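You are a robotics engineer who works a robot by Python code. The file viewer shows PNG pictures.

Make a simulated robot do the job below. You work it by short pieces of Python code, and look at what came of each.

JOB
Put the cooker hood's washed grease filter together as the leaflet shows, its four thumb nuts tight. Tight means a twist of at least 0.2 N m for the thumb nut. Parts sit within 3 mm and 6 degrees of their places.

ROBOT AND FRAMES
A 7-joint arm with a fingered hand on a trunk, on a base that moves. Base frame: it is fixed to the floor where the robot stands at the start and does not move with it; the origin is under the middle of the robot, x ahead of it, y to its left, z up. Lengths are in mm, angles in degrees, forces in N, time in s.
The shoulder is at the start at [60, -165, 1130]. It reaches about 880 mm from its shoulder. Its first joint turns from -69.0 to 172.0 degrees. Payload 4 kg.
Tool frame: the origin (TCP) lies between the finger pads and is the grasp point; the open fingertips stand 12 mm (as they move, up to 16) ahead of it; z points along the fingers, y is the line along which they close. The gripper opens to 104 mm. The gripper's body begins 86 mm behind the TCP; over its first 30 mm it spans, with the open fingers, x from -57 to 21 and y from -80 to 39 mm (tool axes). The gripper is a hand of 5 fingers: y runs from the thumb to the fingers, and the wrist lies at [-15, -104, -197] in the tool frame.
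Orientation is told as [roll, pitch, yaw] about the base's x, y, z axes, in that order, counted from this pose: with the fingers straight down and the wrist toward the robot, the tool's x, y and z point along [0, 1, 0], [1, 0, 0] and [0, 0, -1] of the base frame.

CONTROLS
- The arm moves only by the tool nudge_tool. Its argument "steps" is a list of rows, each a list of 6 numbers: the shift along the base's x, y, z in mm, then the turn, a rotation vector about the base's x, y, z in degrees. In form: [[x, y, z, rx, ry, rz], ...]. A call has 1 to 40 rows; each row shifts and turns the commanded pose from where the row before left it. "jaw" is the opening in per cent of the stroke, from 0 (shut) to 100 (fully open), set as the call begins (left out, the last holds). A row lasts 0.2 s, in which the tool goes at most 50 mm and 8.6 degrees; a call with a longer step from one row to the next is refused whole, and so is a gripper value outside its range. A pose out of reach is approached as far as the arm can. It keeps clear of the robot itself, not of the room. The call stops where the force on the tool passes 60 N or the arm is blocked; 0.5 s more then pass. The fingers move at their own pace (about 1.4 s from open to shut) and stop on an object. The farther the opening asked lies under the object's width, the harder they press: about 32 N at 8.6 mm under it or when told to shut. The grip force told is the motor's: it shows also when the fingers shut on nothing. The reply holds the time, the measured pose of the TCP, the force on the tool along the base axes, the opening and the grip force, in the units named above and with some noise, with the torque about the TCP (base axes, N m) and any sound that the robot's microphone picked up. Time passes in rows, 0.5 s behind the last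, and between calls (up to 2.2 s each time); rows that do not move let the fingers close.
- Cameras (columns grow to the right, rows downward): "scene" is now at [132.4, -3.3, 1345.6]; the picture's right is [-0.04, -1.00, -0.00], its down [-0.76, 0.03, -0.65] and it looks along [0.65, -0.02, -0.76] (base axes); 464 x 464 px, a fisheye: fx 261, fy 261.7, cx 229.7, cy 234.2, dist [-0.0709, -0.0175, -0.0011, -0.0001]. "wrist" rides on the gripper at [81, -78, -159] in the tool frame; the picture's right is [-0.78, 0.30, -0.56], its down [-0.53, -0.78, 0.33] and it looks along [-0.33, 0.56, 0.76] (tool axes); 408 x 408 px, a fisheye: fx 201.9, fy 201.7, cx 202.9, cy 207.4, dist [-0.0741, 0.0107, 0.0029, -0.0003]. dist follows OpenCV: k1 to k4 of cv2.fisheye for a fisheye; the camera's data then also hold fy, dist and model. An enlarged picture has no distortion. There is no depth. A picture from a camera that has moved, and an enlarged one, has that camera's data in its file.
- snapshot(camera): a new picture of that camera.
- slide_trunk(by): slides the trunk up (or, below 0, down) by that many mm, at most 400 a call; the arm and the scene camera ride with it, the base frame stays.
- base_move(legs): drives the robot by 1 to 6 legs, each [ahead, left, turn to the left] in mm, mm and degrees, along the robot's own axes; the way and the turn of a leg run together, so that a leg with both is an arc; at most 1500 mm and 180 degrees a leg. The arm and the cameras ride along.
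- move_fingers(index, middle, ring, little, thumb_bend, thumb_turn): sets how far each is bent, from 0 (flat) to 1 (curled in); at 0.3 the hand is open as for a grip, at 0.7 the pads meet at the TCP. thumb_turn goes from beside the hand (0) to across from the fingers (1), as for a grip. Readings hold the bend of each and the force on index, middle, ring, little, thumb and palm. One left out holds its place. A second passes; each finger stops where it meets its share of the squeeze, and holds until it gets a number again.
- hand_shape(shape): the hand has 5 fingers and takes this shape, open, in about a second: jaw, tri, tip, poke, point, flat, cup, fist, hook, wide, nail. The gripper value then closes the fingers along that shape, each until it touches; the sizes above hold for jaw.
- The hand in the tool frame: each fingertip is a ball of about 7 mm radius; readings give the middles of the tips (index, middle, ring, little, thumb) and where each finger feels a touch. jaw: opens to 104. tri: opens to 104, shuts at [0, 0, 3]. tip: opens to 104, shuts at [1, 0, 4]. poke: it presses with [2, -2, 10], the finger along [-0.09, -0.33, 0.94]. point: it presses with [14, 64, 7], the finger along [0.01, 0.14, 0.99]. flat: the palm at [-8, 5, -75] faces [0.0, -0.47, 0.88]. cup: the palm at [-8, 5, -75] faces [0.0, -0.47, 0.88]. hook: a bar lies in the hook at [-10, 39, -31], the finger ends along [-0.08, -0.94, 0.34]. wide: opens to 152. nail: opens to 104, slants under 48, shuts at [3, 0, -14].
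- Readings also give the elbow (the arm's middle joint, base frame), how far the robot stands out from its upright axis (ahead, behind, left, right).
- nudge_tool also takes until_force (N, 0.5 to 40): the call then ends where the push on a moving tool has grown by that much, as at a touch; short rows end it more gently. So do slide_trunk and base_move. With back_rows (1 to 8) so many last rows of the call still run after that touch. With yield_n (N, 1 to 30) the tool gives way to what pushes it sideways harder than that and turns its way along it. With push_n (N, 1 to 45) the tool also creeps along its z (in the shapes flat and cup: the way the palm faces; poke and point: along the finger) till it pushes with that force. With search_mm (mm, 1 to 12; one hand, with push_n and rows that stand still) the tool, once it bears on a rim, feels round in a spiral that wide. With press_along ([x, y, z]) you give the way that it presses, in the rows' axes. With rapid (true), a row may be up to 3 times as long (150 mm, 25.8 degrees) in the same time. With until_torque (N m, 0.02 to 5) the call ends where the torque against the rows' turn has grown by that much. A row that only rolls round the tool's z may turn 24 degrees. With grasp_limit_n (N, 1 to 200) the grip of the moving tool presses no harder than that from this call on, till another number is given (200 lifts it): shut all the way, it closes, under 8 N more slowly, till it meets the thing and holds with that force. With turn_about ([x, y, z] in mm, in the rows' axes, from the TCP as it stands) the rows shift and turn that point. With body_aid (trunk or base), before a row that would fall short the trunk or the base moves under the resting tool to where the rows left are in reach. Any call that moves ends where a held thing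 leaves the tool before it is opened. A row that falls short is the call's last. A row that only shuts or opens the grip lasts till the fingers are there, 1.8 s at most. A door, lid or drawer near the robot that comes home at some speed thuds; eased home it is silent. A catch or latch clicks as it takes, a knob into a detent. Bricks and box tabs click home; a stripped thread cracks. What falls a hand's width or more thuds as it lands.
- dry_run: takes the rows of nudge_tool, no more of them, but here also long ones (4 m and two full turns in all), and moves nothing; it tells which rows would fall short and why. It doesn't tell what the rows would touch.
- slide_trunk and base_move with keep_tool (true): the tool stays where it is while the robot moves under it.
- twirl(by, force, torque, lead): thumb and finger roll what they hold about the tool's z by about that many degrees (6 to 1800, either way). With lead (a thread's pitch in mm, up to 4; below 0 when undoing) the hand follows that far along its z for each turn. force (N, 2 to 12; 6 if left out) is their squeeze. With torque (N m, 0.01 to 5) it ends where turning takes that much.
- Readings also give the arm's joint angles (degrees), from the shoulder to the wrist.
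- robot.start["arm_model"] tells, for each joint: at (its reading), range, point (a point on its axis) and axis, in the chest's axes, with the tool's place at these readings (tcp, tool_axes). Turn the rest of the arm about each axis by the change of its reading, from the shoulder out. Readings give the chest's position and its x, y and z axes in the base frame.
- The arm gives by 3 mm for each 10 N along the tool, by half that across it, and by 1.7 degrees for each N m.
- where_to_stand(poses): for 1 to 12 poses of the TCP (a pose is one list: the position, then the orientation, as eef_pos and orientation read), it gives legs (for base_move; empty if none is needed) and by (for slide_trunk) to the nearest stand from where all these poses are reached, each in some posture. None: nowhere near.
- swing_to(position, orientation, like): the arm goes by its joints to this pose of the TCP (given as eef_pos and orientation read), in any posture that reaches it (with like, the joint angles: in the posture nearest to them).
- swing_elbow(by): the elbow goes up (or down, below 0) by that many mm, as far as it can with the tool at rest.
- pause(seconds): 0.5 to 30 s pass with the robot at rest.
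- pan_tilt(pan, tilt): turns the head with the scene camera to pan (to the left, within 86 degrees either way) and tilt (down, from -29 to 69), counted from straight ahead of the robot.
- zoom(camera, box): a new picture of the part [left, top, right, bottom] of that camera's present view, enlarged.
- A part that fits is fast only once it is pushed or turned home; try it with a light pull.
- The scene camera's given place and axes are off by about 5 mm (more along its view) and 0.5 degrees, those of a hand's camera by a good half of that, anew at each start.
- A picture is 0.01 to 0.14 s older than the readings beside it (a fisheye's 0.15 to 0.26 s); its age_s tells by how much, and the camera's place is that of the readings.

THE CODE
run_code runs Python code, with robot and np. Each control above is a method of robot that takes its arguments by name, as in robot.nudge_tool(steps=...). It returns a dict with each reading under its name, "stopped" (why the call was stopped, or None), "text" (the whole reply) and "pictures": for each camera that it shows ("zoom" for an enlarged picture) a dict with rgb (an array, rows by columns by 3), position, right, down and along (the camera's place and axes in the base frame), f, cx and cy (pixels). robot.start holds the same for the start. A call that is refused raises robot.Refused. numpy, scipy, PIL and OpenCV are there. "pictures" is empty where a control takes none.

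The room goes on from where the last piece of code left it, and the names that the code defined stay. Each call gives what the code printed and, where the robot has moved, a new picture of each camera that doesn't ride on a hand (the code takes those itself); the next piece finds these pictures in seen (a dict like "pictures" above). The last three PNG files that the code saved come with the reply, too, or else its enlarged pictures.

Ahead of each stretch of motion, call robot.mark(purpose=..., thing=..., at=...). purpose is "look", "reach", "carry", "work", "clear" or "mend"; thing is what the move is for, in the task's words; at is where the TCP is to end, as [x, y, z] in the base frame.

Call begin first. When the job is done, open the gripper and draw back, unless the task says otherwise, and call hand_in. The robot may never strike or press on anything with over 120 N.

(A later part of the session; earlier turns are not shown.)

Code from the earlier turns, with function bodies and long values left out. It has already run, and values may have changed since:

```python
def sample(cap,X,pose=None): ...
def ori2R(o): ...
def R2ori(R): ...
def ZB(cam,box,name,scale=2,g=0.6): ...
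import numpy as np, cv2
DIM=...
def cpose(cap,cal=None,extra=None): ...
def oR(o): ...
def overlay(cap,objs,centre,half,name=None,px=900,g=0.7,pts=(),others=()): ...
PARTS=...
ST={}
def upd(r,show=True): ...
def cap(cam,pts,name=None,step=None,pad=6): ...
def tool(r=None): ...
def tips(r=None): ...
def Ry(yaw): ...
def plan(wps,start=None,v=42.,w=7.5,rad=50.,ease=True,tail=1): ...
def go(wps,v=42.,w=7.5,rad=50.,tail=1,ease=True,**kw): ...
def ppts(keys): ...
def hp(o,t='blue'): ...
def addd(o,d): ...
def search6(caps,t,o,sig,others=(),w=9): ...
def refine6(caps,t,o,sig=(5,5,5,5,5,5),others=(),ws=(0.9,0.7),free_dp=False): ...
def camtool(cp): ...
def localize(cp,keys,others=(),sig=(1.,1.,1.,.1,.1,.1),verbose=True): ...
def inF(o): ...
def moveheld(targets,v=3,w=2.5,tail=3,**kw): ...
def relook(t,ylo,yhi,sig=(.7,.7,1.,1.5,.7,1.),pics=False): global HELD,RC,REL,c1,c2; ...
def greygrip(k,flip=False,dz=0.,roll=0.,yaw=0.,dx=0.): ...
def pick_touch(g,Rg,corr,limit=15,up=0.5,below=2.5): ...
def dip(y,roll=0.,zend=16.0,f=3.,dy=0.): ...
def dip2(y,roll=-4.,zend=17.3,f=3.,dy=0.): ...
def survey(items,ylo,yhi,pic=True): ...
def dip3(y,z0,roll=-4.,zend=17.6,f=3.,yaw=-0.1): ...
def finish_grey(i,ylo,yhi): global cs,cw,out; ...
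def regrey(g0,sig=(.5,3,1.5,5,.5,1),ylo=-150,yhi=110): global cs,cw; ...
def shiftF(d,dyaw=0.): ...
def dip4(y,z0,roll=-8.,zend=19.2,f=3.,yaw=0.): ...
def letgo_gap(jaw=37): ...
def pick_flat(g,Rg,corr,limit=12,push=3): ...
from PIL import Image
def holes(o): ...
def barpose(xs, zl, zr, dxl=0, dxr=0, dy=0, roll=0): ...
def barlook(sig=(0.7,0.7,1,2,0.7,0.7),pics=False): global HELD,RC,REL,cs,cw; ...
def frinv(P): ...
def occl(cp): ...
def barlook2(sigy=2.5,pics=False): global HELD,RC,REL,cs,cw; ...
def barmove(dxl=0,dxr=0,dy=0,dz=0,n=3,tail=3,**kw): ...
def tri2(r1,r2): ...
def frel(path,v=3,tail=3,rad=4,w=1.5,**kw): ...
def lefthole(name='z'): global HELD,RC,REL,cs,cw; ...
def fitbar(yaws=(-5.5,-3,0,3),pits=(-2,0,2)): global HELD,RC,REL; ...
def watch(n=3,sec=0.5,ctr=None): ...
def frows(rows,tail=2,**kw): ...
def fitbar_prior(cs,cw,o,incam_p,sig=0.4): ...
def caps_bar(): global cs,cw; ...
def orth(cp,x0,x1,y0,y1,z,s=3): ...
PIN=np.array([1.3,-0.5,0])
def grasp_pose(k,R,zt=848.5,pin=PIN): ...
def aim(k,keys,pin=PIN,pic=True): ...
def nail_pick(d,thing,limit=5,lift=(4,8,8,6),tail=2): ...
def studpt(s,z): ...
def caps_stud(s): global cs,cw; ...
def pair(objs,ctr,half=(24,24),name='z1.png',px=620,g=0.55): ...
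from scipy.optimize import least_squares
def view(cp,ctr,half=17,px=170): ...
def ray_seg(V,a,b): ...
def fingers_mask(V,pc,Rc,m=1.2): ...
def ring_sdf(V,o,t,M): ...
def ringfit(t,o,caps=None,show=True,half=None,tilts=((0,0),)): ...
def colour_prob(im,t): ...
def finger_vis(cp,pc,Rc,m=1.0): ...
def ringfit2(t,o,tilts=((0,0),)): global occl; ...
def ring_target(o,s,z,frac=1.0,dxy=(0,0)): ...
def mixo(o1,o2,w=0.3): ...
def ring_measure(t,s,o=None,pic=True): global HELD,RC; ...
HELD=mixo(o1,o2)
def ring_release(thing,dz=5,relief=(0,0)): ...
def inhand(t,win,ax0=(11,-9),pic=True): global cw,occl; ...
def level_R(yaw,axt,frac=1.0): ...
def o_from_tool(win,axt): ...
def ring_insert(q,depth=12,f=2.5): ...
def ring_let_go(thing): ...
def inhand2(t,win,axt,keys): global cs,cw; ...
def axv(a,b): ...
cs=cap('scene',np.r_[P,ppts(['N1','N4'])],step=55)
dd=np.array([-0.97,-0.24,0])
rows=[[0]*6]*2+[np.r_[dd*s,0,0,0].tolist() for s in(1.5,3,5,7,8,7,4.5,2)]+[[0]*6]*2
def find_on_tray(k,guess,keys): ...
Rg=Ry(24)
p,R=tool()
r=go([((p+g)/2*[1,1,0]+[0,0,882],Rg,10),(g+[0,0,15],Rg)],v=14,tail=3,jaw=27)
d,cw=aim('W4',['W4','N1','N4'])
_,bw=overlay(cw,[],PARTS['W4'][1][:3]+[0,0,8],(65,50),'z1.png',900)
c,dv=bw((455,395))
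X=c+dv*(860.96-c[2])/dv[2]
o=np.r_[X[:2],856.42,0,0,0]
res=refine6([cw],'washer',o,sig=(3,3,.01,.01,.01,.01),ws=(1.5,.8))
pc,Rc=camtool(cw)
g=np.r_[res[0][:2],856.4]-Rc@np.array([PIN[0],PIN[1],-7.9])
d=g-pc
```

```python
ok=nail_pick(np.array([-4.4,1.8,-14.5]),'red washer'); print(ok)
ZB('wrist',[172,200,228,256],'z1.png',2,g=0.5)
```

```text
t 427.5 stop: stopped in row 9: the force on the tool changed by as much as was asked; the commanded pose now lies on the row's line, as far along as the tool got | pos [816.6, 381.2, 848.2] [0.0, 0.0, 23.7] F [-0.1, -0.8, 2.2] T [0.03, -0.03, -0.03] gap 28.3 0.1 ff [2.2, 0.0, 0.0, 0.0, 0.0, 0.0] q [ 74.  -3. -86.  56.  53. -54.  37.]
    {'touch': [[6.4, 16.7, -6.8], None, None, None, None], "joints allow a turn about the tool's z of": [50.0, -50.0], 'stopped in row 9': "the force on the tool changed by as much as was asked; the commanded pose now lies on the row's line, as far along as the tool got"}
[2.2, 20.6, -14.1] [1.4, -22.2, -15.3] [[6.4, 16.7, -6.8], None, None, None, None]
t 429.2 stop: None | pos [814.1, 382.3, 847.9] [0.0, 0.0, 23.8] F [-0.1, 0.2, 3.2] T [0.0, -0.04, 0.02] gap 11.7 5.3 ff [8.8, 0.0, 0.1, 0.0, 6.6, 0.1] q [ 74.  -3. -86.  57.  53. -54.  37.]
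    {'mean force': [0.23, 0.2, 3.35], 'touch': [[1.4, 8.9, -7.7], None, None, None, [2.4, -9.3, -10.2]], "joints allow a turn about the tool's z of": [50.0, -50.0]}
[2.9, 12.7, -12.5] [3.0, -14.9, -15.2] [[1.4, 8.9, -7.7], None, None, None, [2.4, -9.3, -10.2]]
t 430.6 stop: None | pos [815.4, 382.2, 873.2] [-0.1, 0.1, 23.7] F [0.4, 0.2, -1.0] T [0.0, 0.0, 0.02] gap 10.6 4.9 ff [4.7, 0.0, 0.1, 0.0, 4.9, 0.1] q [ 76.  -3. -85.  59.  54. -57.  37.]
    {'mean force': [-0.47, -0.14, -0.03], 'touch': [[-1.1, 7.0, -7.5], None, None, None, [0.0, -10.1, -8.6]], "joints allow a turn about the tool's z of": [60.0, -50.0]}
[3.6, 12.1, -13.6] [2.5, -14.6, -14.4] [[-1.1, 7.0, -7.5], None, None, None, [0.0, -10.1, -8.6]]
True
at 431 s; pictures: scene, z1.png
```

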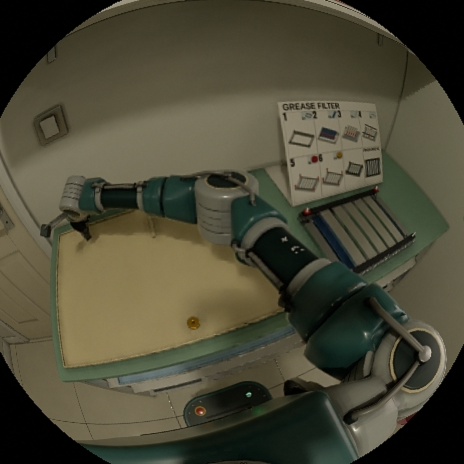

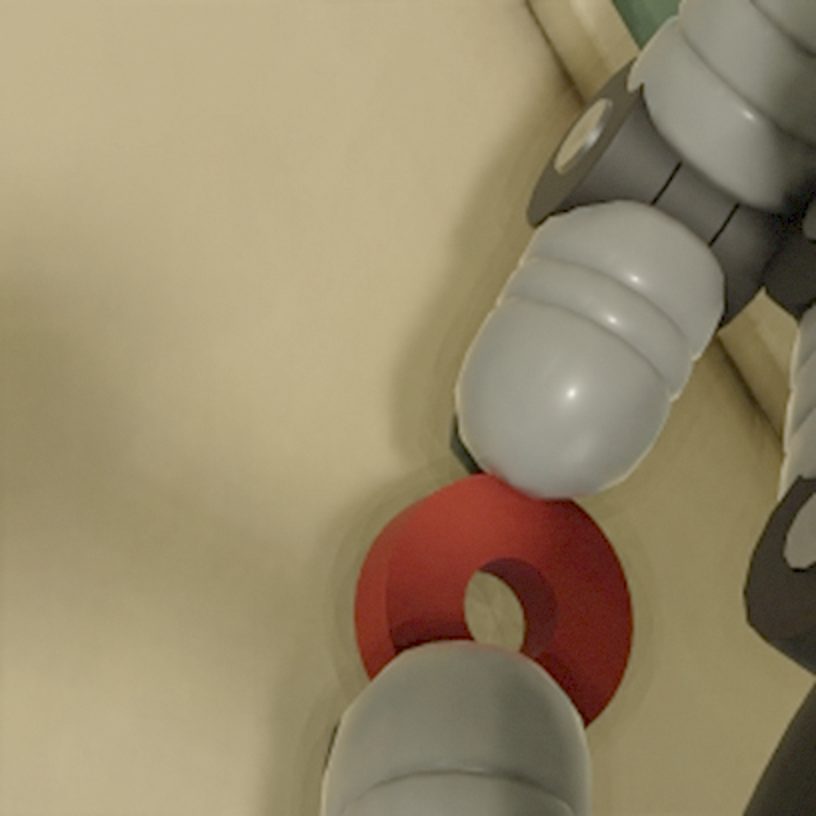

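```python
win=np.array([-0.2,-0.8,-6.0]); axt=axv(8,-7)
p,R=tool()
Rp=level_R(5,axt,0.9); h=studpt('NR',57.5)-Rp@win+np.array([-1.3,-0.8,0])
wps=[(p+[-25,-25,45],R,25),(np.array([590,-10,948]),Ry(20),70),(h+[40,65,34],Rp,30),(h,Rp)]
txt=robot.dry_run(steps=plan(wps+[(h-[0,0,18],Rp)],tail=0))['text']; print(R2ori(Rp),txt[:150])
if txt.startswith('every'):
    robot.mark(purpose='carry',thing='red washer',at=np.round(h-[0,0,17],1).tolist())
    r=go(wps,v=38,tail=3); print(r['fingertips'][0],r['fingertips'][4],r.get('touch'))
    q=ring_measure('washer','NR',o_from_tool(win,axt))
```

```text
[7.25 6.3  5.4 ] every row is in reach
fingertips at the last pose, as now bent (base frame): [[343.0, -454.0, 897.0], [335.0, -473.0, 941.0], [334.0, -490.0, 946.0], 
t 437.4 stop: None | pos [329.6, -457.7, 903.7] [7.4, 6.5, 5.6] F [0.0, 0.4, 0.1] T [0.01, 0.0, 0.01] gap 10.8 5.0 ff [4.4, 0.1, 0.0, 0.1, 4.7, 0.0] q [ 80. 104. -96.  60. 132. -69. -65.]
    {'mean force': [-0.09, -0.09, -0.23], 'touch': [[-1.0, 7.4, -7.8], None, None, None, [-1.5, -9.3, -7.2]], "joints allow a turn about the tool's z of": [170.0, -40.0]}
[3.6, 12.1, -13.6] [2.5, -14.6, -14.4] [[-1.0, 7.4, -7.8], None, None, None, [-1.5, -9.3, -7.2]]
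loc wrist shift [ 2.3   0.55 -0.03] rot [-0.01 -0.01  0.12] n 135 / 141 med 0.14
loc scene shift [ 0.77 -0.15 -0.76] rot [-0.01  0.04 -0.02] n 363 / 394 med 0.12
silh [-102.29 -151.47   57.85] axis in frame [-5.7  5.3] axis in tool [ 13.7 -10.9] in tool [-0.89 -0.29 -6.01]
edge [-102.37 -151.58   57.85] axis in frame [-2.4  5.2] axis in tool [13.1 -7.6] in tool [-0.98 -0.39 -6.01]
0.103 (array([0.25, 0.2 , 0.27, 1.82, 3.07, 0.01]), [(14, 28, 0.07), (13, 28, 0.14)])
off stud (dx,dy) and z [ 0.01 -1.81 57.85]
at 437 s; pictures: scene, z1.png
```

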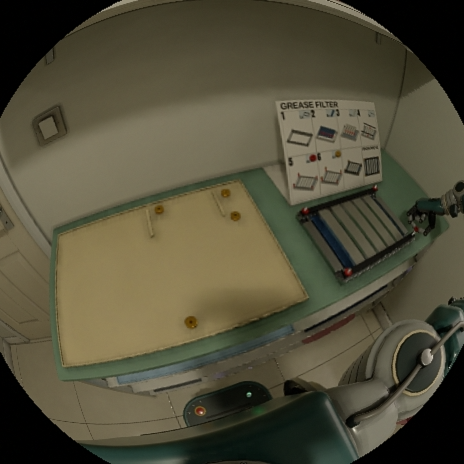

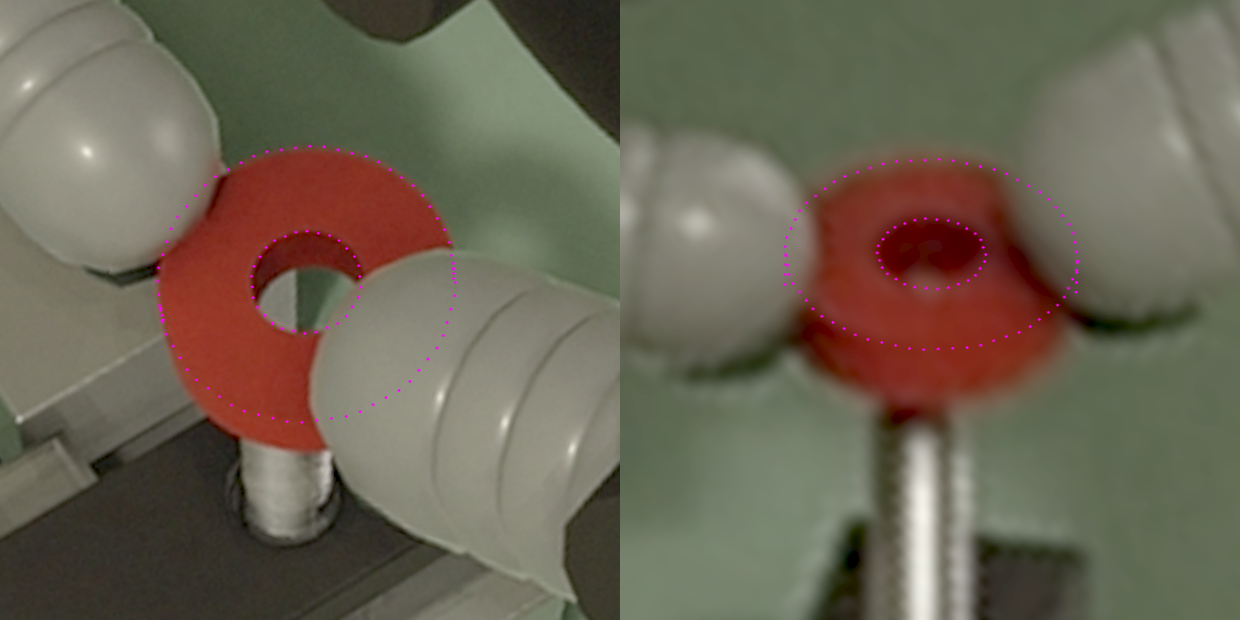

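```python
pp,RR=ring_target(HELD,'NR',54.6,0.8)
print(robot.dry_run(steps=plan([(pp,RR),(pp-[0,0,16],RR)],v=4,w=3,tail=0))['text'][:40])
r=go([(pp,RR)],v=2.5,w=2,tail=3,ease=False)
q=ring_measure('washer','NR')
```

```text
every row is in reach
fingertips at the 
t 438.7 stop: None | pos [330.9, -454.9, 900.2] [11.8, 7.9, 6.1] F [-0.4, -0.8, -0.4] T [0.0, 0.01, -0.02] gap 10.8 5.8 ff [4.5, 0.0, 0.1, 0.1, 4.8, 0.0] q [ 80. 101. -97.  54. 134. -74. -65.]
    {'mean force': [0.17, -0.27, -0.21], 'touch': [[-0.5, 7.1, -7.3], None, None, None, [-0.8, -10.6, -6.9]], "joints allow a turn about the tool's z of": [170.0, -20.0]}
loc wrist shift [ 2.22  1.08 -0.86] rot [0.01 0.03 0.15] n 113 / 125 med 0.16
loc scene shift [ 0.75 -0.11 -0.72] rot [-0.01  0.04 -0.01] n 361 / 394 med 0.13
silh [-101.8  -148.47   54.97] axis in frame [-3.9  0.7] axis in tool [ 13.2 -11.6] in tool [-0.83 -0.35 -6.13]
edge [-101.98 -148.53   55.09] axis in frame [ 2.5 -0.3] axis in tool [11.  -5.6] in tool [-0.82 -0.56 -6.22]
0.09 (array([0.23, 0.19, 0.22, 1.5 , 2.71, 0.01]), [(14, 28, 0.08), (15, 28, 0.09)])
off stud (dx,dy) and z [ 0.42  1.23 55.06]
at 439 s; pictures: scene, z1.png
```

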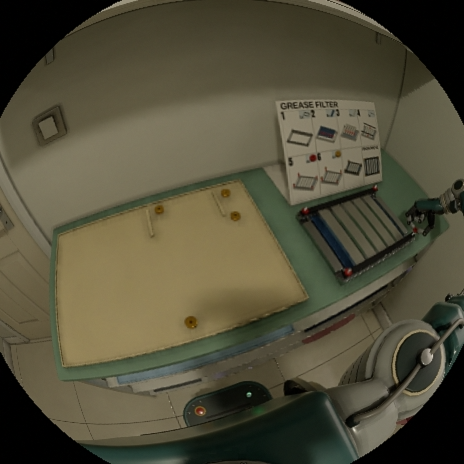

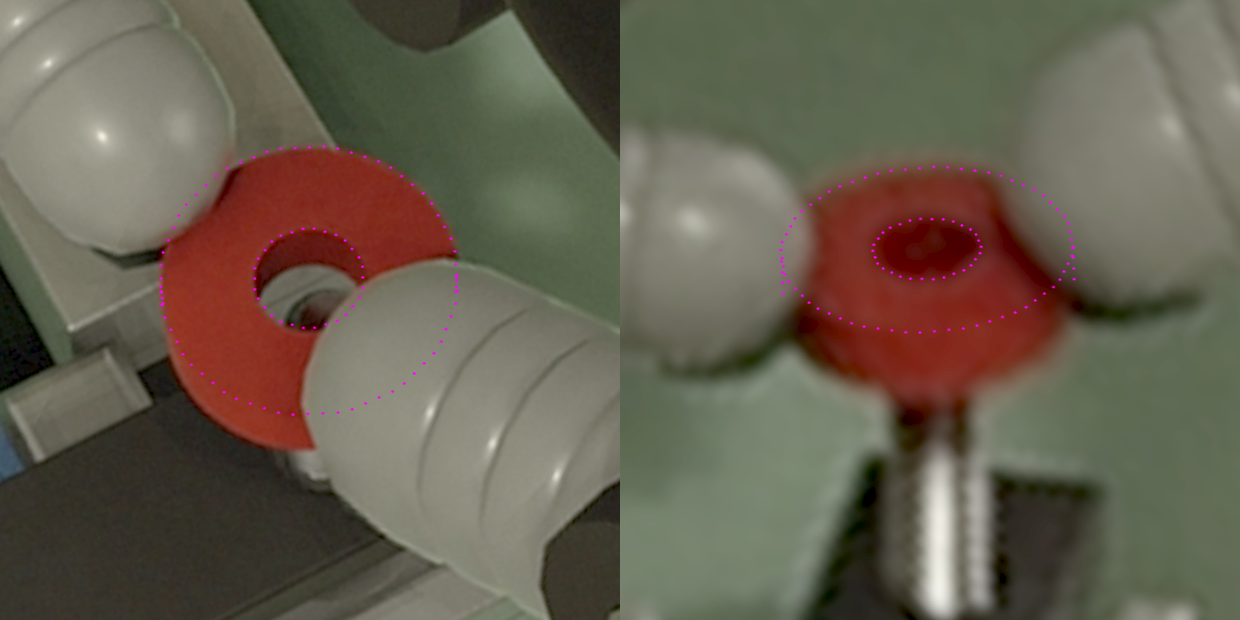

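```python
r=ring_insert(q*[1,0.9,1])
ZB('wrist',[172,200,228,256],'z1.png',2,g=0.5)
```

```text
t 441.0 stop: None | pos [328.8, -455.6, 886.1] [11.8, 8.0, 6.2] F [-0.4, -0.5, 0.3] T [0.02, 0.03, -0.02] gap 10.8 4.5 ff [4.6, 0.0, 0.0, 0.0, 4.8, 0.0] q [  79.  100. -100.   53.  136.  -72.  -67.]
    {'mean force': [0.35, -0.29, 0.54], 'touch': [[-1.2, 7.9, -7.8], None, None, None, [-1.4, -10.1, -6.8]], "joints allow a turn about the tool's z of": [170.0, -20.0]}
at 441 s; pictures: scene, z1.png
```

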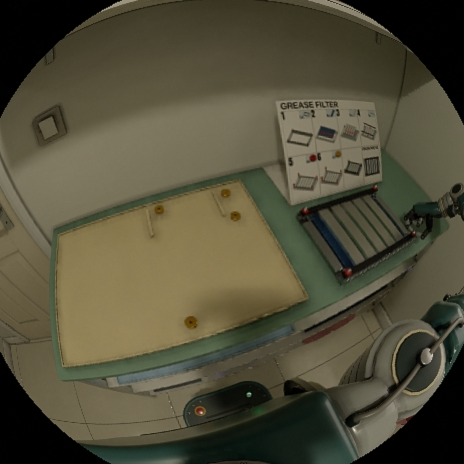

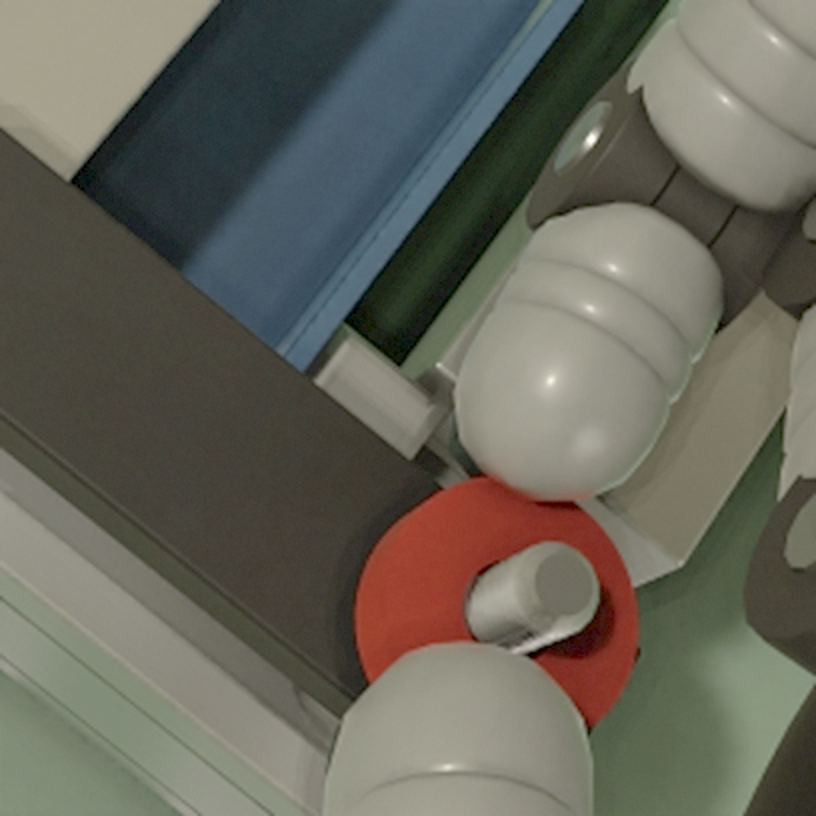

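```python
ring_let_go('red washer')
p,R=tool()
w1=[(p+[0,0,30],R,12),(p+[35,45,62],ori2R([3,2,6]))]
upd(robot.nudge_tool(steps=plan(w1,tail=0)))
PINT=np.array([1.0,0,0])
Rg=Ry(12.4); g=grasp_pose('N2',Rg,zt=867.4,pin=PINT)+np.array([0,-2.2,0]); print(g)
robot.mark(purpose='reach',thing='thumb nut',at=np.round(g,1).tolist())
r=upd(robot.hand_shape(shape='tip'))
w2=[(np.array([540,-180,955]),Ry(10),60),(g+[-25,-25,60],Rg,30),(g+[0,0,18],Rg)]
txt=robot.dry_run(steps=plan(w2+[(g,Rg)],tail=0))['text']; print(txt[:100])
r=go(w2,tail=3,jaw=37); print(r['fingertips'])
def aimn(k,keys,zt=867.4):
    cw=cap('wrist',np.r_[ppts(keys),tips()[[0,4]]],step=70); localize(cw,keys,sig=(2,2,2,.1,.1,.1))
    pc,Rc=camtool(cw); o=PARTS[k][1]; T=np.array(ST['fingertips']); mid=(T[0]+T[4])/2
    g=np.r_[o[:2],856.4]-Rc@np.array([PINT[0],PINT[1],zt-856.4]); d=g-pc
    print('tool by camera',pc,'reading',tool()[0],'part in tool',Rc.T@(o[:3]-pc),'tips mid',mid,'to go',d)
    overlay(cw,[PARTS[x] for x in keys],o[:3]+[0,0,15],(65,50),'z1.png',900)
    return d,cw
d,cw=aimn('N2',['N2','N3','N4','N1'])
ZB('scene',[295,180,425,290],'z2.png',2,g=0.55)
```

```text
t 442.5 stop: None | pos [328.8, -455.6, 886.2] [11.8, 7.9, 6.1] F [0.3, -0.1, 0.5] T [-0.01, -0.02, 0.01] gap 27.7 0.0 ff [0.0, 0.1, 0.1, 0.0, 0.0, 0.0] q [  79.  100. -100.   53.  136.  -72.  -67.]
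    {'mean force': [0.01, -0.05, -0.06], "joints allow a turn about the tool's z of": [170.0, -20.0]}
t 443.8 stop: None | pos [364.5, -408.7, 949.2] [3.2, 1.9, 6.3] F [-0.7, -0.1, 0.4] T [0.04, -0.01, 0.02] gap 27.7 0.0 ff [0.0, 0.1, 0.0, 0.1, 0.0, 0.0] q [ 80. 112. -88.  80. 125. -62. -54.]
    {"joints allow a turn about the tool's z of": [160.0, -80.0]}
[665.11 -27.95 867.4 ]
t 444.7 stop: None | pos [364.2, -408.7, 949.1] [3.3, 1.9, 6.3] F [-0.1, -0.3, 0.2] T [0.01, -0.01, -0.02] gap 102.0 0.1 ff [0.0, 0.0, 0.0, 0.1, 0.0, 0.0] q [ 80. 112. -88.  80. 125. -62. -54.]
every row is in reach
fingertips at the last pose, as now bent (base frame): [[722.0, -17.0, 864.0],
t 449.1 stop: None | pos [664.4, -30.0, 884.1] [0.0, 0.1, 12.1] F [-0.4, -0.5, -0.6] T [0.0, -0.01, 0.03] gap 39.3 0.0 ff [0.1, 0.0, 0.0, 0.0, 0.1, 0.1] q [ 72.  66. -82. 109.  62. -51.  31.]
    {'mean force': [0.24, -0.15, 0.0], "joints allow a turn about the tool's z of": [150.0, -180.0]}
[[0.4, 26.1, 4.0], [-9.0, -3.8, -47.1], [-24.8, -7.6, -55.6], [-36.0, -8.7, -61.4], [0.4, -26.8, 3.0]]
loc wrist shift [0.56 2.15 0.25] rot [ 0.05 -0.02 -0.05] n 95 / 96 med 0.12
tool by camera [664.8  -27.36 884.1 ] reading [664.4 -30.  884.1] part in tool [ 2.52  0.68 27.68] tips mid [ 0.4  -0.35  3.5 ] to go [  0.32   1.61 -16.7 ]
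at 449 s; pictures: scene, z1.png, z2.png
```

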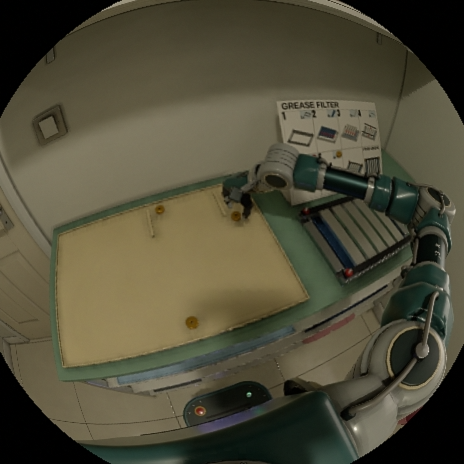

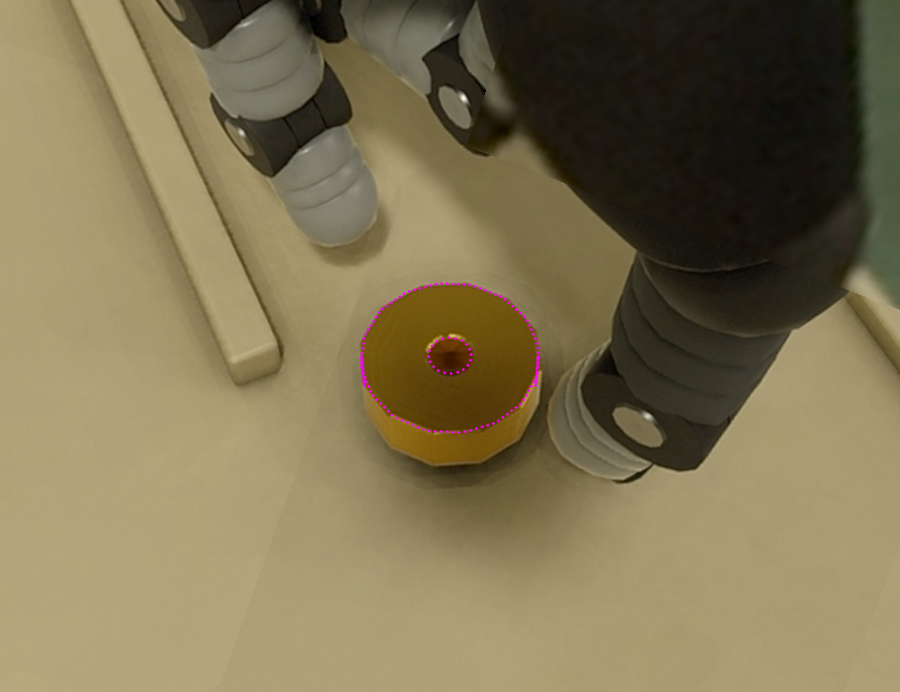

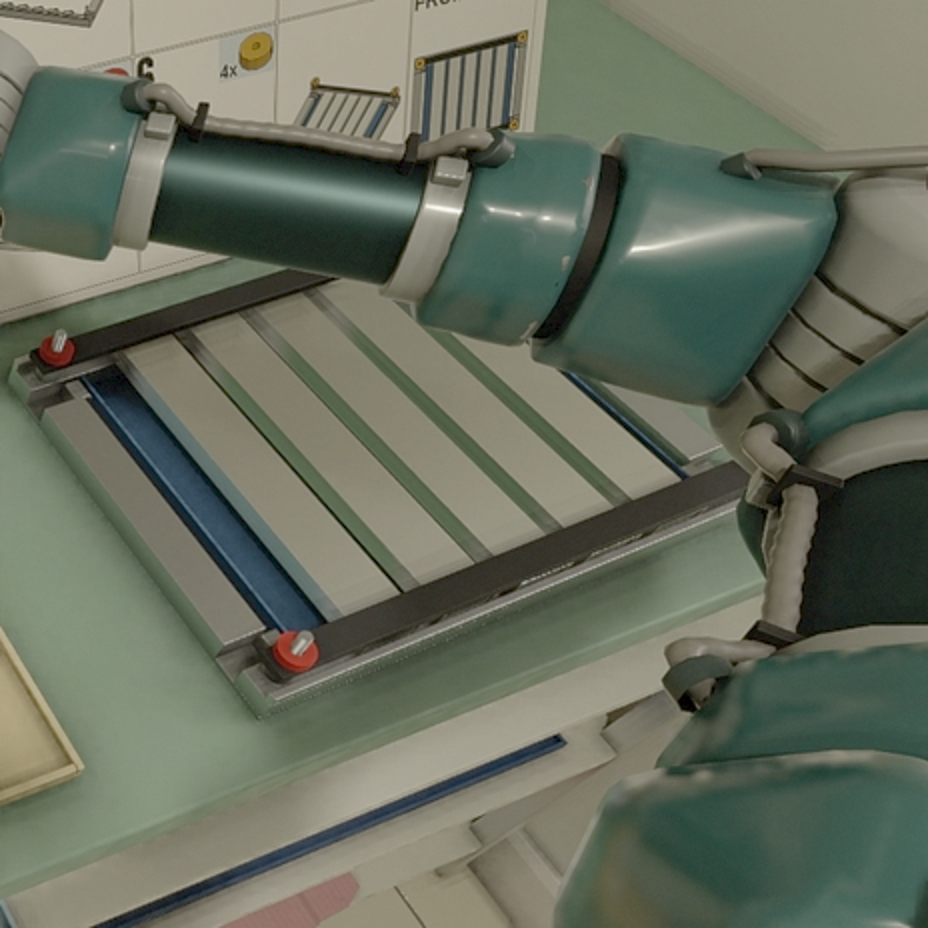

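```python
PINT=np.array([0.6,-0.2,0])
def nut_pick(d,limit=8,lift=(4,8,8,6)):
    h=-d[2]; 
    rows=[[d[0]*.5,d[1]*.5,-h*.2,0,0,0],[d[0]*.5,d[1]*.5,-h*.27,0,0,0],[0,0,-h*.27,0,0,0],[0,0,-h*.17,0,0,0],[0,0,-h*.09,0,0,0],[0]*6]
    r=upd(robot.nudge_tool(steps=rows,until_force=3))
    r=upd(robot.nudge_tool(steps=[[0]*6]*3,jaw=0,grasp_limit_n=limit)); print(r['fingertips'][0],r['fingertips'][4],r.get('touch'))
    ok=r['finger_gap']>20 and min(r['finger forces'][0],r['finger forces'][4])>3
    if ok and lift:
        robot.mark(purpose='carry',thing='thumb nut',at=np.round(tool()[0]+[0,0,sum(lift)],1).tolist())
        r=upd(robot.nudge_tool(steps=[[0,0,z,0,0,0] for z in lift]+[[0]*6]*3)); print(r['fingertips'][0],r['fingertips'][4],r.get('touch'))
    return ok
ok=nut_pick(d+[0,0.3,0]); print(ok)
ZB('wrist',[165,190,235,260],'z2.png',2,g=0.5)
if ok:
    win,axt=inhand2('nut',np.array([0.6,-0.2,11.0]),axv(0,0),['N3','N4','N1'])
```

```text
t 450.6 stop: None | pos [666.1, -27.2, 867.8] [0.0, 0.1, 12.1] F [0.4, 0.0, 0.3] T [0.0, 0.0, -0.03] gap 39.3 0.1 ff [0.0, 0.0, 0.0, 0.0, 0.0, 0.0] q [ 70.  66. -83. 109.  60. -49.  32.]
    {"joints allow a turn about the tool's z of": [150.0, -180.0]}
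t 452.5 stop: None | pos [666.0, -27.2, 867.7] [0.0, 0.1, 12.1] F [0.2, 0.2, -0.1] T [0.01, 0.01, 0.05] gap 22.0 9.1 ff [6.8, 0.0, 0.0, 0.1, 6.8, 0.0] q [ 70.  66. -83. 109.  60. -49.  32.]
    {'mean force': [0.04, 0.02, -0.13], 'touch': [[0.1, 11.7, 4.8], None, None, None, [1.2, -14.3, 3.2]], "joints allow a turn about the tool's z of": [150.0, -180.0]}
[1.4, 15.6, 4.1] [-0.2, -19.6, 3.4] [[0.1, 11.7, 4.8], None, None, None, [1.2, -14.3, 3.2]]
t 454.0 stop: None | pos [666.2, -27.4, 895.1] [0.0, 0.1, 12.1] F [0.5, 0.0, -1.0] T [-0.01, -0.03, 0.0] gap 22.0 7.7 ff [6.8, 0.0, 0.0, 0.0, 6.6, 0.0] q [ 72.  66. -81. 110.  62. -52.  31.]
    {'mean force': [0.42, 0.1, -0.16], 'touch': [[0.1, 11.9, 4.0], None, None, None, [0.5, -13.8, 3.6]], "joints allow a turn about the tool's z of": [150.0, -180.0]}
[1.4, 15.6, 4.1] [-0.2, -19.6, 3.4] [[0.1, 11.9, 4.0], None, None, None, [0.5, -13.8, 3.6]]
True
loc wrist shift [-1.18  0.34  0.09] rot [ 0.   -0.    0.02] n 51 / 53 med 0.13
loc scene shift [-0.05  0.21 -0.15] rot [-0.01  0.01  0.04] n 95 / 96 med 0.19
silh [174.86 319.37  28.32] axis in frame [7.2 2.3] axis in tool [-0.3  7.5] in tool [-0.46  3.1  14.28]
edge [174.34 319.09  27.59] axis in frame [11.6  2.3] axis in tool [-1.7 11.7] in tool [-0.56  2.52 15.01]
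0.352 (array([0.62, 0.42, 0.59, 1.03, 1.28, 3.24]), [(11, 48, 0.12), (24, 48, 0.14)])
at 454 s; pictures: scene, z2.png, z1.png
```

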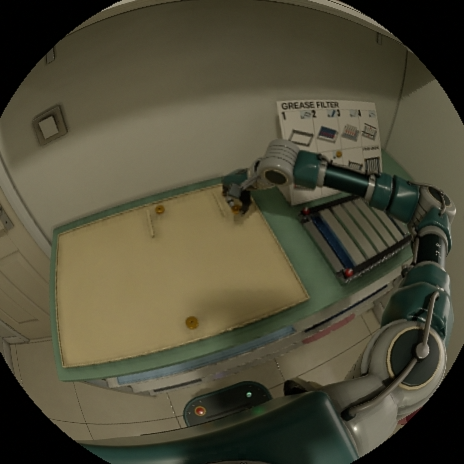

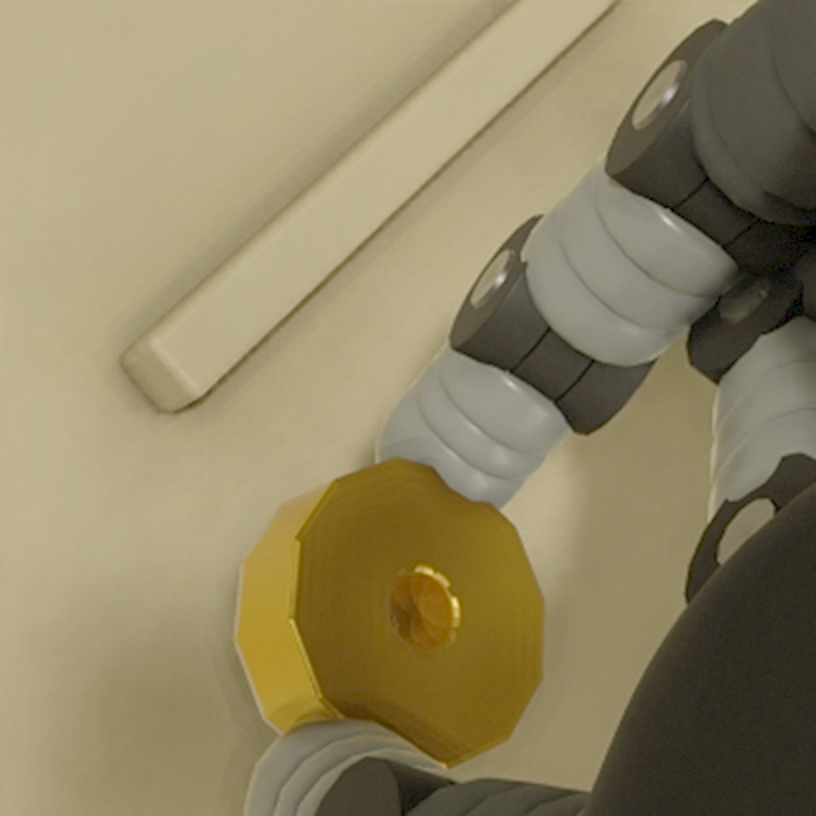

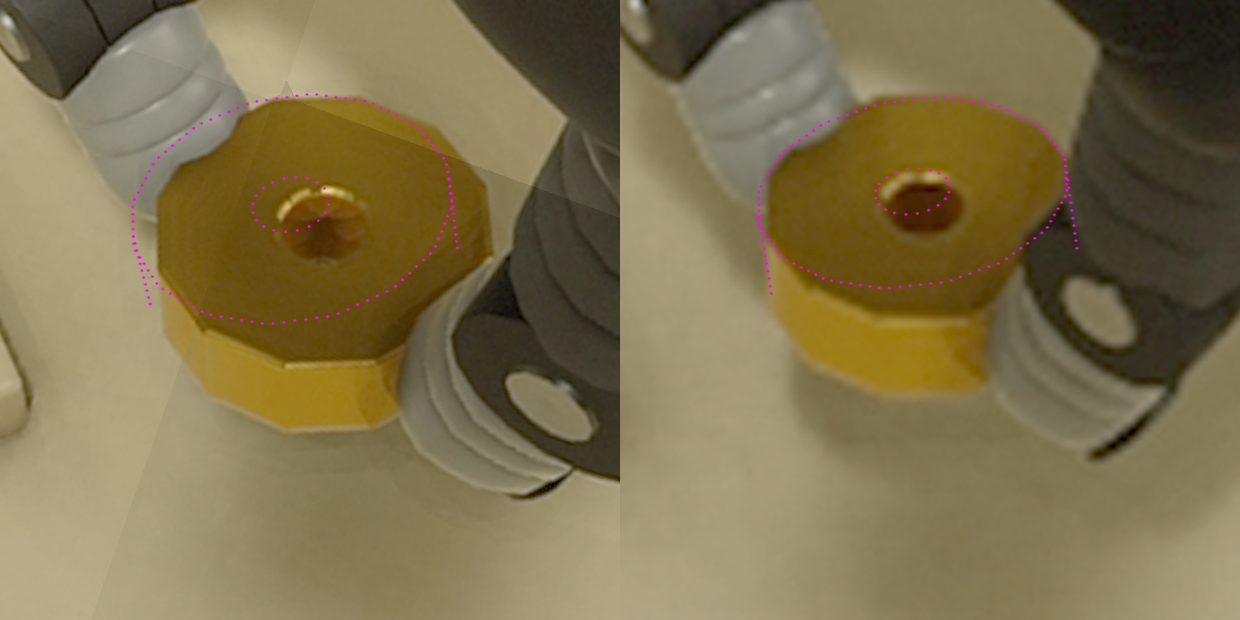

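```python
def nut_edges(rn=13.0):
    a=np.radians(np.arange(12)*30); V=np.c_[np.cos(a),np.sin(a),0*a]*rn; H=DIM['Hn']; E=[]
    for i in range(12):
        A,B=V[i],V[(i+1)%12]; t=(B-A)/np.linalg.norm(B-A); nn=(A+B)/np.linalg.norm(A+B)
        for s in(.22,.5,.78):
            P=A+(B-A)*s; E.append((P+[0,0,H],t,nn,'top')); E.append((P,t,nn,'bot'))
        for s in(.3,.5,.7): E.append((A+[0,0,H*s],np.array([0,0,1.]),A/rn,'vert'))
    return E
NE=nut_edges()
def thumb_index_vis(cp,pc,Rc,P):
    c,_=cpose(cp); D=P-c; D/=np.linalg.norm(D,axis=-1,keepdims=True); V=dict(X=P,D=D)
    T=np.array(ST['fingertips']); i=pc+Rc@T[0]; t=pc+Rc@T[4]
    vis=np.ones(len(P),bool)
    for tip,dv,rad in((i,[0,7,-16],7.8),(t,[0,-7,-22],9.3)):
        dist=ray_seg(V,tip,tip+Rc@np.array(dv,float)); behind=((tip-P)*D).sum(-1)>7
        vis&=(dist>rad)|(behind&(np.linalg.norm(P-tip,axis=1)>9))
    vis&=ray_seg(V,t+Rc@[0,-7,-22.],t+Rc@[0,-12,-50.])>12
    return vis
def nut_detect(cp,o,w,pc,Rc):
    c,_=cpose(cp); Ro=oR(o); L=np.array([e[0] for e in NE]); P=o[:3]+L@Ro.T; T=np.array([e[1] for e in NE])@Ro.T; N=np.array([e[2] for e in NE])@Ro.T
    kind=np.array([e[3] for e in NE]); D=P-c; D/=np.linalg.norm(D,axis=1,keepdims=True); f=(N*D).sum(1)
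    fh=f/np.linalg.norm(D-np.outer(D@Ro[:,2],Ro[:,2]),axis=1)
    use=(kind=='top')|((kind=='bot')&(fh<-0.25))|((kind=='vert')&(np.abs(fh)<0.2))
    use&=thumb_index_vis(cp,pc,Rc,P)
    n=np.cross(T,D); n/=np.linalg.norm(n,axis=1,keepdims=True)
    s=np.arange(-w-.3,w+.31,0.06); X=P[use][:,None]+n[use][:,None]*s[None,:,None]
    col=np.asarray(sample(cp,X),float)
    from scipy.ndimage import gaussian_filter1d
    sg=0.12/0.06 if cp['cam']=='wrist' else 0.25/0.06
    g=gaussian_filter1d(col,sg,axis=1,order=1); gm=np.linalg.norm(g,axis=2)/0.06
    gm2=gm*np.exp(-0.5*(s/(1.3*w))**2); gm2[:,np.abs(s)>w]=0
    k=gm2.argmax(1); val=gm[np.arange(len(k)),k]; good=(val>12)&(np.abs(s[k])<w-0.07)
    Q=P[use]+n[use]*s[k][:,None]
    return dict(L=L[use][good],Q=Q[good],c=c,T=T[use][good],n=n[use][good],tot=use.sum(),wt=1 if cp['cam']=='wrist' else 0.7)
def nutfit(o,caps=None,ws=(2.0,1.2,0.7,0.5),yaws=(0,10,20),sig=(3,3,3,8,8,15),verbose=True):
    caps=caps or [cw,cs]; pc,Rc=camtool(cw); best=None; sig=np.array(sig,float)
    for yw in yaws:
        o0=addd(o,np.r_[0,0,0,oR(o)[:,2]*yw]); x=np.zeros(6)
        for w in ws:
            obs=[nut_detect(cp,addd(o0,x),w,pc,Rc) for cp in caps]
            def res(x):
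                oo=addd(o0,x); Ro=oR(oo); out=[((oo[:3]+ob['L']@Ro.T-ob['Q'])*ob['n']).sum(1)*ob['wt']/0.15 for ob in obs]
                return np.concatenate(out+[x/sig])
            s=least_squares(res,x,loss='cauchy',f_scale=max(1,w*1.5),x_scale=[1,1,1,4,4,4]); x=s.x
        rr=res(x)[:-6]*0.15; sc=np.exp(-0.5*(rr/0.15)**2).sum()/sum(ob['tot'] for ob in obs)
        if best is None or sc>best[0]: best=(sc,addd(o0,x),[(len(ob['L']),int(ob['tot'])) for ob in obs],np.median(np.abs(rr)))
    oo=best[1]; ax=oR(oo)[:,2]
    if verbose: print('nut score',round(best[0],2),best[2],round(best[3],2),'| frame',inF(oo)[:3],'axis',np.round(np.degrees(np.arcsin((ax@oR(PARTS['F'][1]))[:2])),1),'| tool',Rc.T@(oo[:3]-pc),'axis',np.round(np.degrees(np.arcsin((ax@Rc)[:2])),1),'turn',round(np.degrees(np.arctan2(*(oR(oo)[:,0][[1,0]])))%30,1))
    return oo
def nutpic(o,name='z1.png',half=26,px=620,caps=None):
    ims=[]; ctr=o[:3]+[0,0,4]
    for cp in caps or [cw,cs]:
        im,back=overlay(cp,[],ctr,(half,half),None,px,g=0.55); im=np.array(im); H,W=im.shape[:2]
        c,_=cpose(cp); nrm=(ctr-c)/np.linalg.norm(ctr-c)
        onp=lambda uv:(lambda c_,d:c_+d*((ctr-c_)@nrm)/(d@nrm))(*back(uv))
        A=onp((0,0)); ex=(onp((W,0))-A)/W; ey=(onp((0,H))-A)/H
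        ob=nut_detect(cp,o,0.5,*camtool(cw)); P=o[:3]+ob['L']@oR(o).T
        for X in P:
            Y=c+(X-c)*((ctr-c)@nrm)/((X-c)@nrm); cv2.circle(im,(int(round((Y-A)@ex/(ex@ex))),int(round((Y-A)@ey/(ey@ey)))),2,(255,0,255),-1)
        ims.append(im)
    Image.fromarray(np.concatenate(ims,1)).save(name)
pc,Rc=camtool(cw)
o=nutfit(np.r_[pc+Rc@[0.6,-1.2,11.2],0,0,0]); nutpic(o)
o_w=nutfit(np.r_[pc+Rc@[0.6,-1.2,11.2],0,0,0],caps=[cw])
```

```text
nut score 0.44 [(15, 29), (17, 27)] 0.05 | frame [173.74 317.11  27.26] axis [-3.1 -5.2] | tool [-2.22  1.29 15.34] axis [-3.9 -4.7] turn 16.5
nut score 0.54 [(21, 35)] 0.02 | frame [169.16 318.93  33.05] axis [11.3  0.1] | tool [ 1.03 -2.42  9.55] axis [-3.7 10.6] turn 9.7
at 454 s; pictures: z1.png
```

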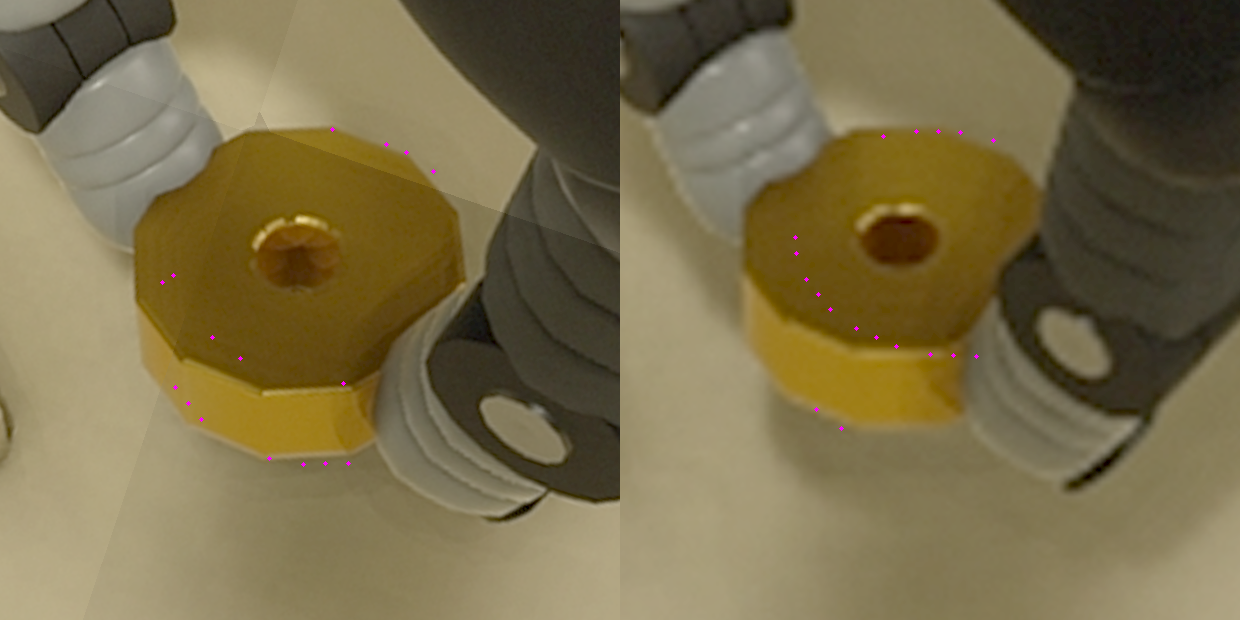

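```python
_,bw=overlay(cw,[],o[:3]+[0,0,4],(26,26),None,620,g=0.55); _,bs=overlay(cs,[],o[:3]+[0,0,4],(26,26),None,620,g=0.55)
c,dv=bw((297,253)); ct=Rc.T@(c-pc); dt=Rc.T@dv
for z in(-4,-1.3,1): print(ct+dt*(z-ct[2])/dt[2])
X,e=tri2(bw((297,253)),bs((279,237))); print(Rc.T@(X-pc),e)
# corners of the top face, wrist picture
uv=[(135,297),(136,228),(247,133),(333,128),(410,157),(458,214),(465,284),(353,388),(262,391),(182,358)]
for z in(-1.3,):
    Pz=[]
    for q in uv:
        c,dv=bw(q); ct=Rc.T@(c-pc); dt=Rc.T@dv; Pz.append(ct+dt*(z-ct[2])/dt[2])
    Pz=np.array(Pz); A=np.c_[2*Pz[:,:2],np.ones(len(Pz))]; s=np.linalg.lstsq(A,(Pz[:,:2]**2).sum(1),rcond=None)[0]
    print(s[:2],np.linalg.norm(Pz[:,:2]-s[:2],axis=1),np.degrees(np.arctan2(*(Pz[:,:2]-s[:2]).T[::-1])))
```

```text
[ 2.19 -1.57 -4.  ]
[ 0.8  -0.23 -1.3 ]
[-0.39  0.92  1.  ]
[ 1.49  0.03 -1.44] 1.3759532407098096
[ 0.83 -0.5 ] [13.41 13.25 13.   13.07 13.27 13.29 13.27 13.09 13.   13.2 ] [  29.18   58.14  117.27  148.62  179.05 -151.11 -121.35  -61.8   -31.01   -0.67]
at 454 s; pictures: none, as the robot has not moved
```

```python
NE=nut_edges(13.1)
ot=np.r_[pc+Rc@[0.83,-0.45,11.2],0,0,12.1-0.5]
for cp in(cw,):
    ob=nut_detect(cp,ot,1.0,pc,Rc); P=ot[:3]+ob['L']@oR(ot).T; print(len(P),ob['tot'],np.round(((ob['Q']-P)*ob['n']).sum(1),2))
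X=np.array([[ot[:3]+[0,0,12.5]+[s,0,0] for s in np.arange(-16,16,2.)]]); print(np.asarray(sample(cw,X)).shape, np.asarray(sample(cw,X))[0,:,0])
o_w=nutfit(ot,caps=[cw],ws=(1.0,0.6,0.5),yaws=(0,)); nutpic(o_w,caps=[cw])
```

```text
25 35 [-0.7   0.32  0.62  0.38  0.68  0.86  0.86 -0.34  0.5   0.74 -0.58  0.68 -0.04  0.74  0.74  0.86  0.86  0.74  0.38 -0.88 -0.82 -0.22 -0.1   0.14 -0.28]
(1, 16, 3) [53 55 50 39 26 42 49 53 38 29 35 78 58 60 64 60]
nut score 0.44 [(16, 29)] 0.06 | frame [172.87 317.86  28.27] axis [4.3 1.7] | tool [-1.22  0.72 14.33] axis [0.2 4.6] turn 12.8
at 454 s; pictures: z1.png
```

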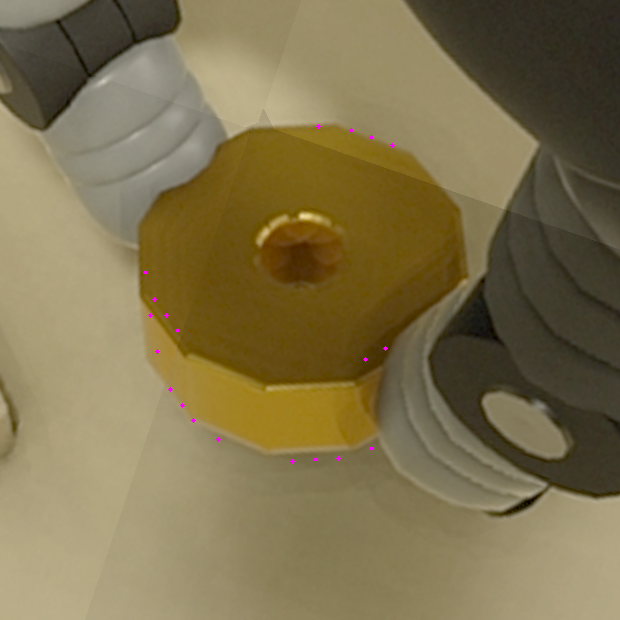

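```python
def nut_edges(rn=13.1,zb=2.7):
    a=np.radians(np.arange(12)*30); V=np.c_[np.cos(a),np.sin(a),0*a]*rn; H=DIM['Hn']; E=[]
    for i in range(12):
        A,B=V[i],V[(i+1)%12]; t=(B-A)/np.linalg.norm(B-A); nn=(A+B)/np.linalg.norm(A+B)
        for s in(.2,.4,.6,.8):
            P=A+(B-A)*s; E.append((P+[0,0,H],t,nn,'top')); E.append((P+[0,0,zb],t,nn,'bot'))
        for s in(.3,.5,.7): E.append((A+[0,0,zb+(H-zb)*s],np.array([0,0,1.]),A/rn,'vert'))
    return E
def thumb_index_vis(cp,pc,Rc,P):
    c,_=cpose(cp); D=P-c; D/=np.linalg.norm(D,axis=-1,keepdims=True)
    T=np.array(ST['fingertips']); i=pc+Rc@T[0]; t=pc+Rc@T[4]; vis=np.ones(len(P),bool)
    S=np.linspace(0,70,36); X=P[:,None]-D[:,None]*S[None,:,None]
    def seg(a,b):
        u=b-a; s=np.clip((X-a)@u/(u@u),0,1); return np.linalg.norm(X-a-s[...,None]*u,axis=-1).min(1)
    vis&=seg(i,i+Rc@[0,7,-16.])>7.6
    vis&=seg(t,t+Rc@[0,-9,-21.])>8.8
    vis&=seg(t+Rc@[0,-9,-21.],t+Rc@[0,-16,-50.])>10.5
    return vis
for zb in(1.5,2.2,2.8,3.4):
    NE=nut_edges(13.1,zb); ob=nut_detect(cw,ot,1.0,pc,Rc); P=ot[:3]+ob['L']@oR(ot).T; rr=((ob['Q']-P)*ob['n']).sum(1)
    print(zb,len(P),ob['tot'],'bot',np.round(rr[ob['L'][:,2]<3.5],2),'top',np.round(np.median(rr[ob['L'][:,2]>12]),2))
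NE=nut_edges(13.1,2.8)
o_w=nutfit(ot,caps=[cw],ws=(1.0,0.6,0.5),yaws=(0,)); nutpic(o_w,caps=[cw])
```

```text
1.5 38 54 bot [ 0.32  0.38  0.08 -0.16  0.26  0.44  0.02  0.08  0.02  0.14 -0.22 -0.22] top -0.22
2.2 39 54 bot [ 0.86  0.92  0.32  0.8   0.74 -0.04  0.08 -0.34 -0.28 -0.28 -0.16 -0.58 -0.52] top -0.22
2.8 39 54 bot [ 0.74  0.8   0.8   0.2   0.5  -0.22  0.5  -0.64 -0.58 -0.58 -0.46  0.62 -0.88] top -0.22
3.4 35 54 bot [ 0.56  0.62  0.62 -0.52  0.02 -0.88 -0.76  0.2  -0.04] top -0.22
nut score 0.36 [(33, 57)] 0.13 | frame [168.5  319.8   35.37] axis [-1.7  3.7] | tool [ 2.07 -2.75  7.23] axis [ 4.  -0.4] turn 4.6
at 454 s; pictures: z1.png
```

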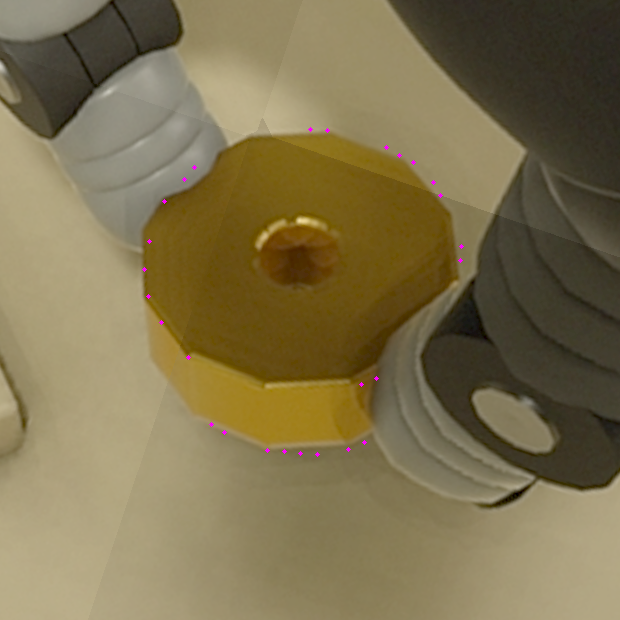

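```python
def draw(cp,ctr,P,half=20,px=900,cols=None):
    im,back=overlay(cp,[],ctr,(half,half),None,px,g=0.55); im=np.array(im); H,W=im.shape[:2]
    c,_=cpose(cp); nrm=(ctr-c)/np.linalg.norm(ctr-c)
    onp=lambda uv:(lambda c_,d:c_+d*((ctr-c_)@nrm)/(d@nrm))(*back(uv))
    A=onp((0,0)); ex=(onp((W,0))-A)/W; ey=(onp((0,H))-A)/H
    for j,X in enumerate(P):
        Y=c+(X-c)*((ctr-c)@nrm)/((X-c)@nrm); cv2.circle(im,(int(round((Y-A)@ex/(ex@ex))),int(round((Y-A)@ey/(ey@ey)))),2,(255,0,255) if cols is None else cols[j],-1)
    return im
NE=nut_edges(13.1,2.0)
L=np.array([e[0] for e in NE if e[3]=='top']); ob=nut_detect(cw,ot,1.0,pc,Rc)
P=np.r_[ot[:3]+L@oR(ot).T,ob['Q']]
Image.fromarray(draw(cw,ot[:3]+[0,0,7],P,cols=[(255,0,255)]*len(L)+[(0,255,255)]*len(ob['Q']))).save('z1.png'); print(ot,R2ori(Rc))
```

```text
[663.34 -26.18 883.4    0.     0.    11.6 ] [-0.03  0.04 12.15]
at 454 s; pictures: z1.png
```

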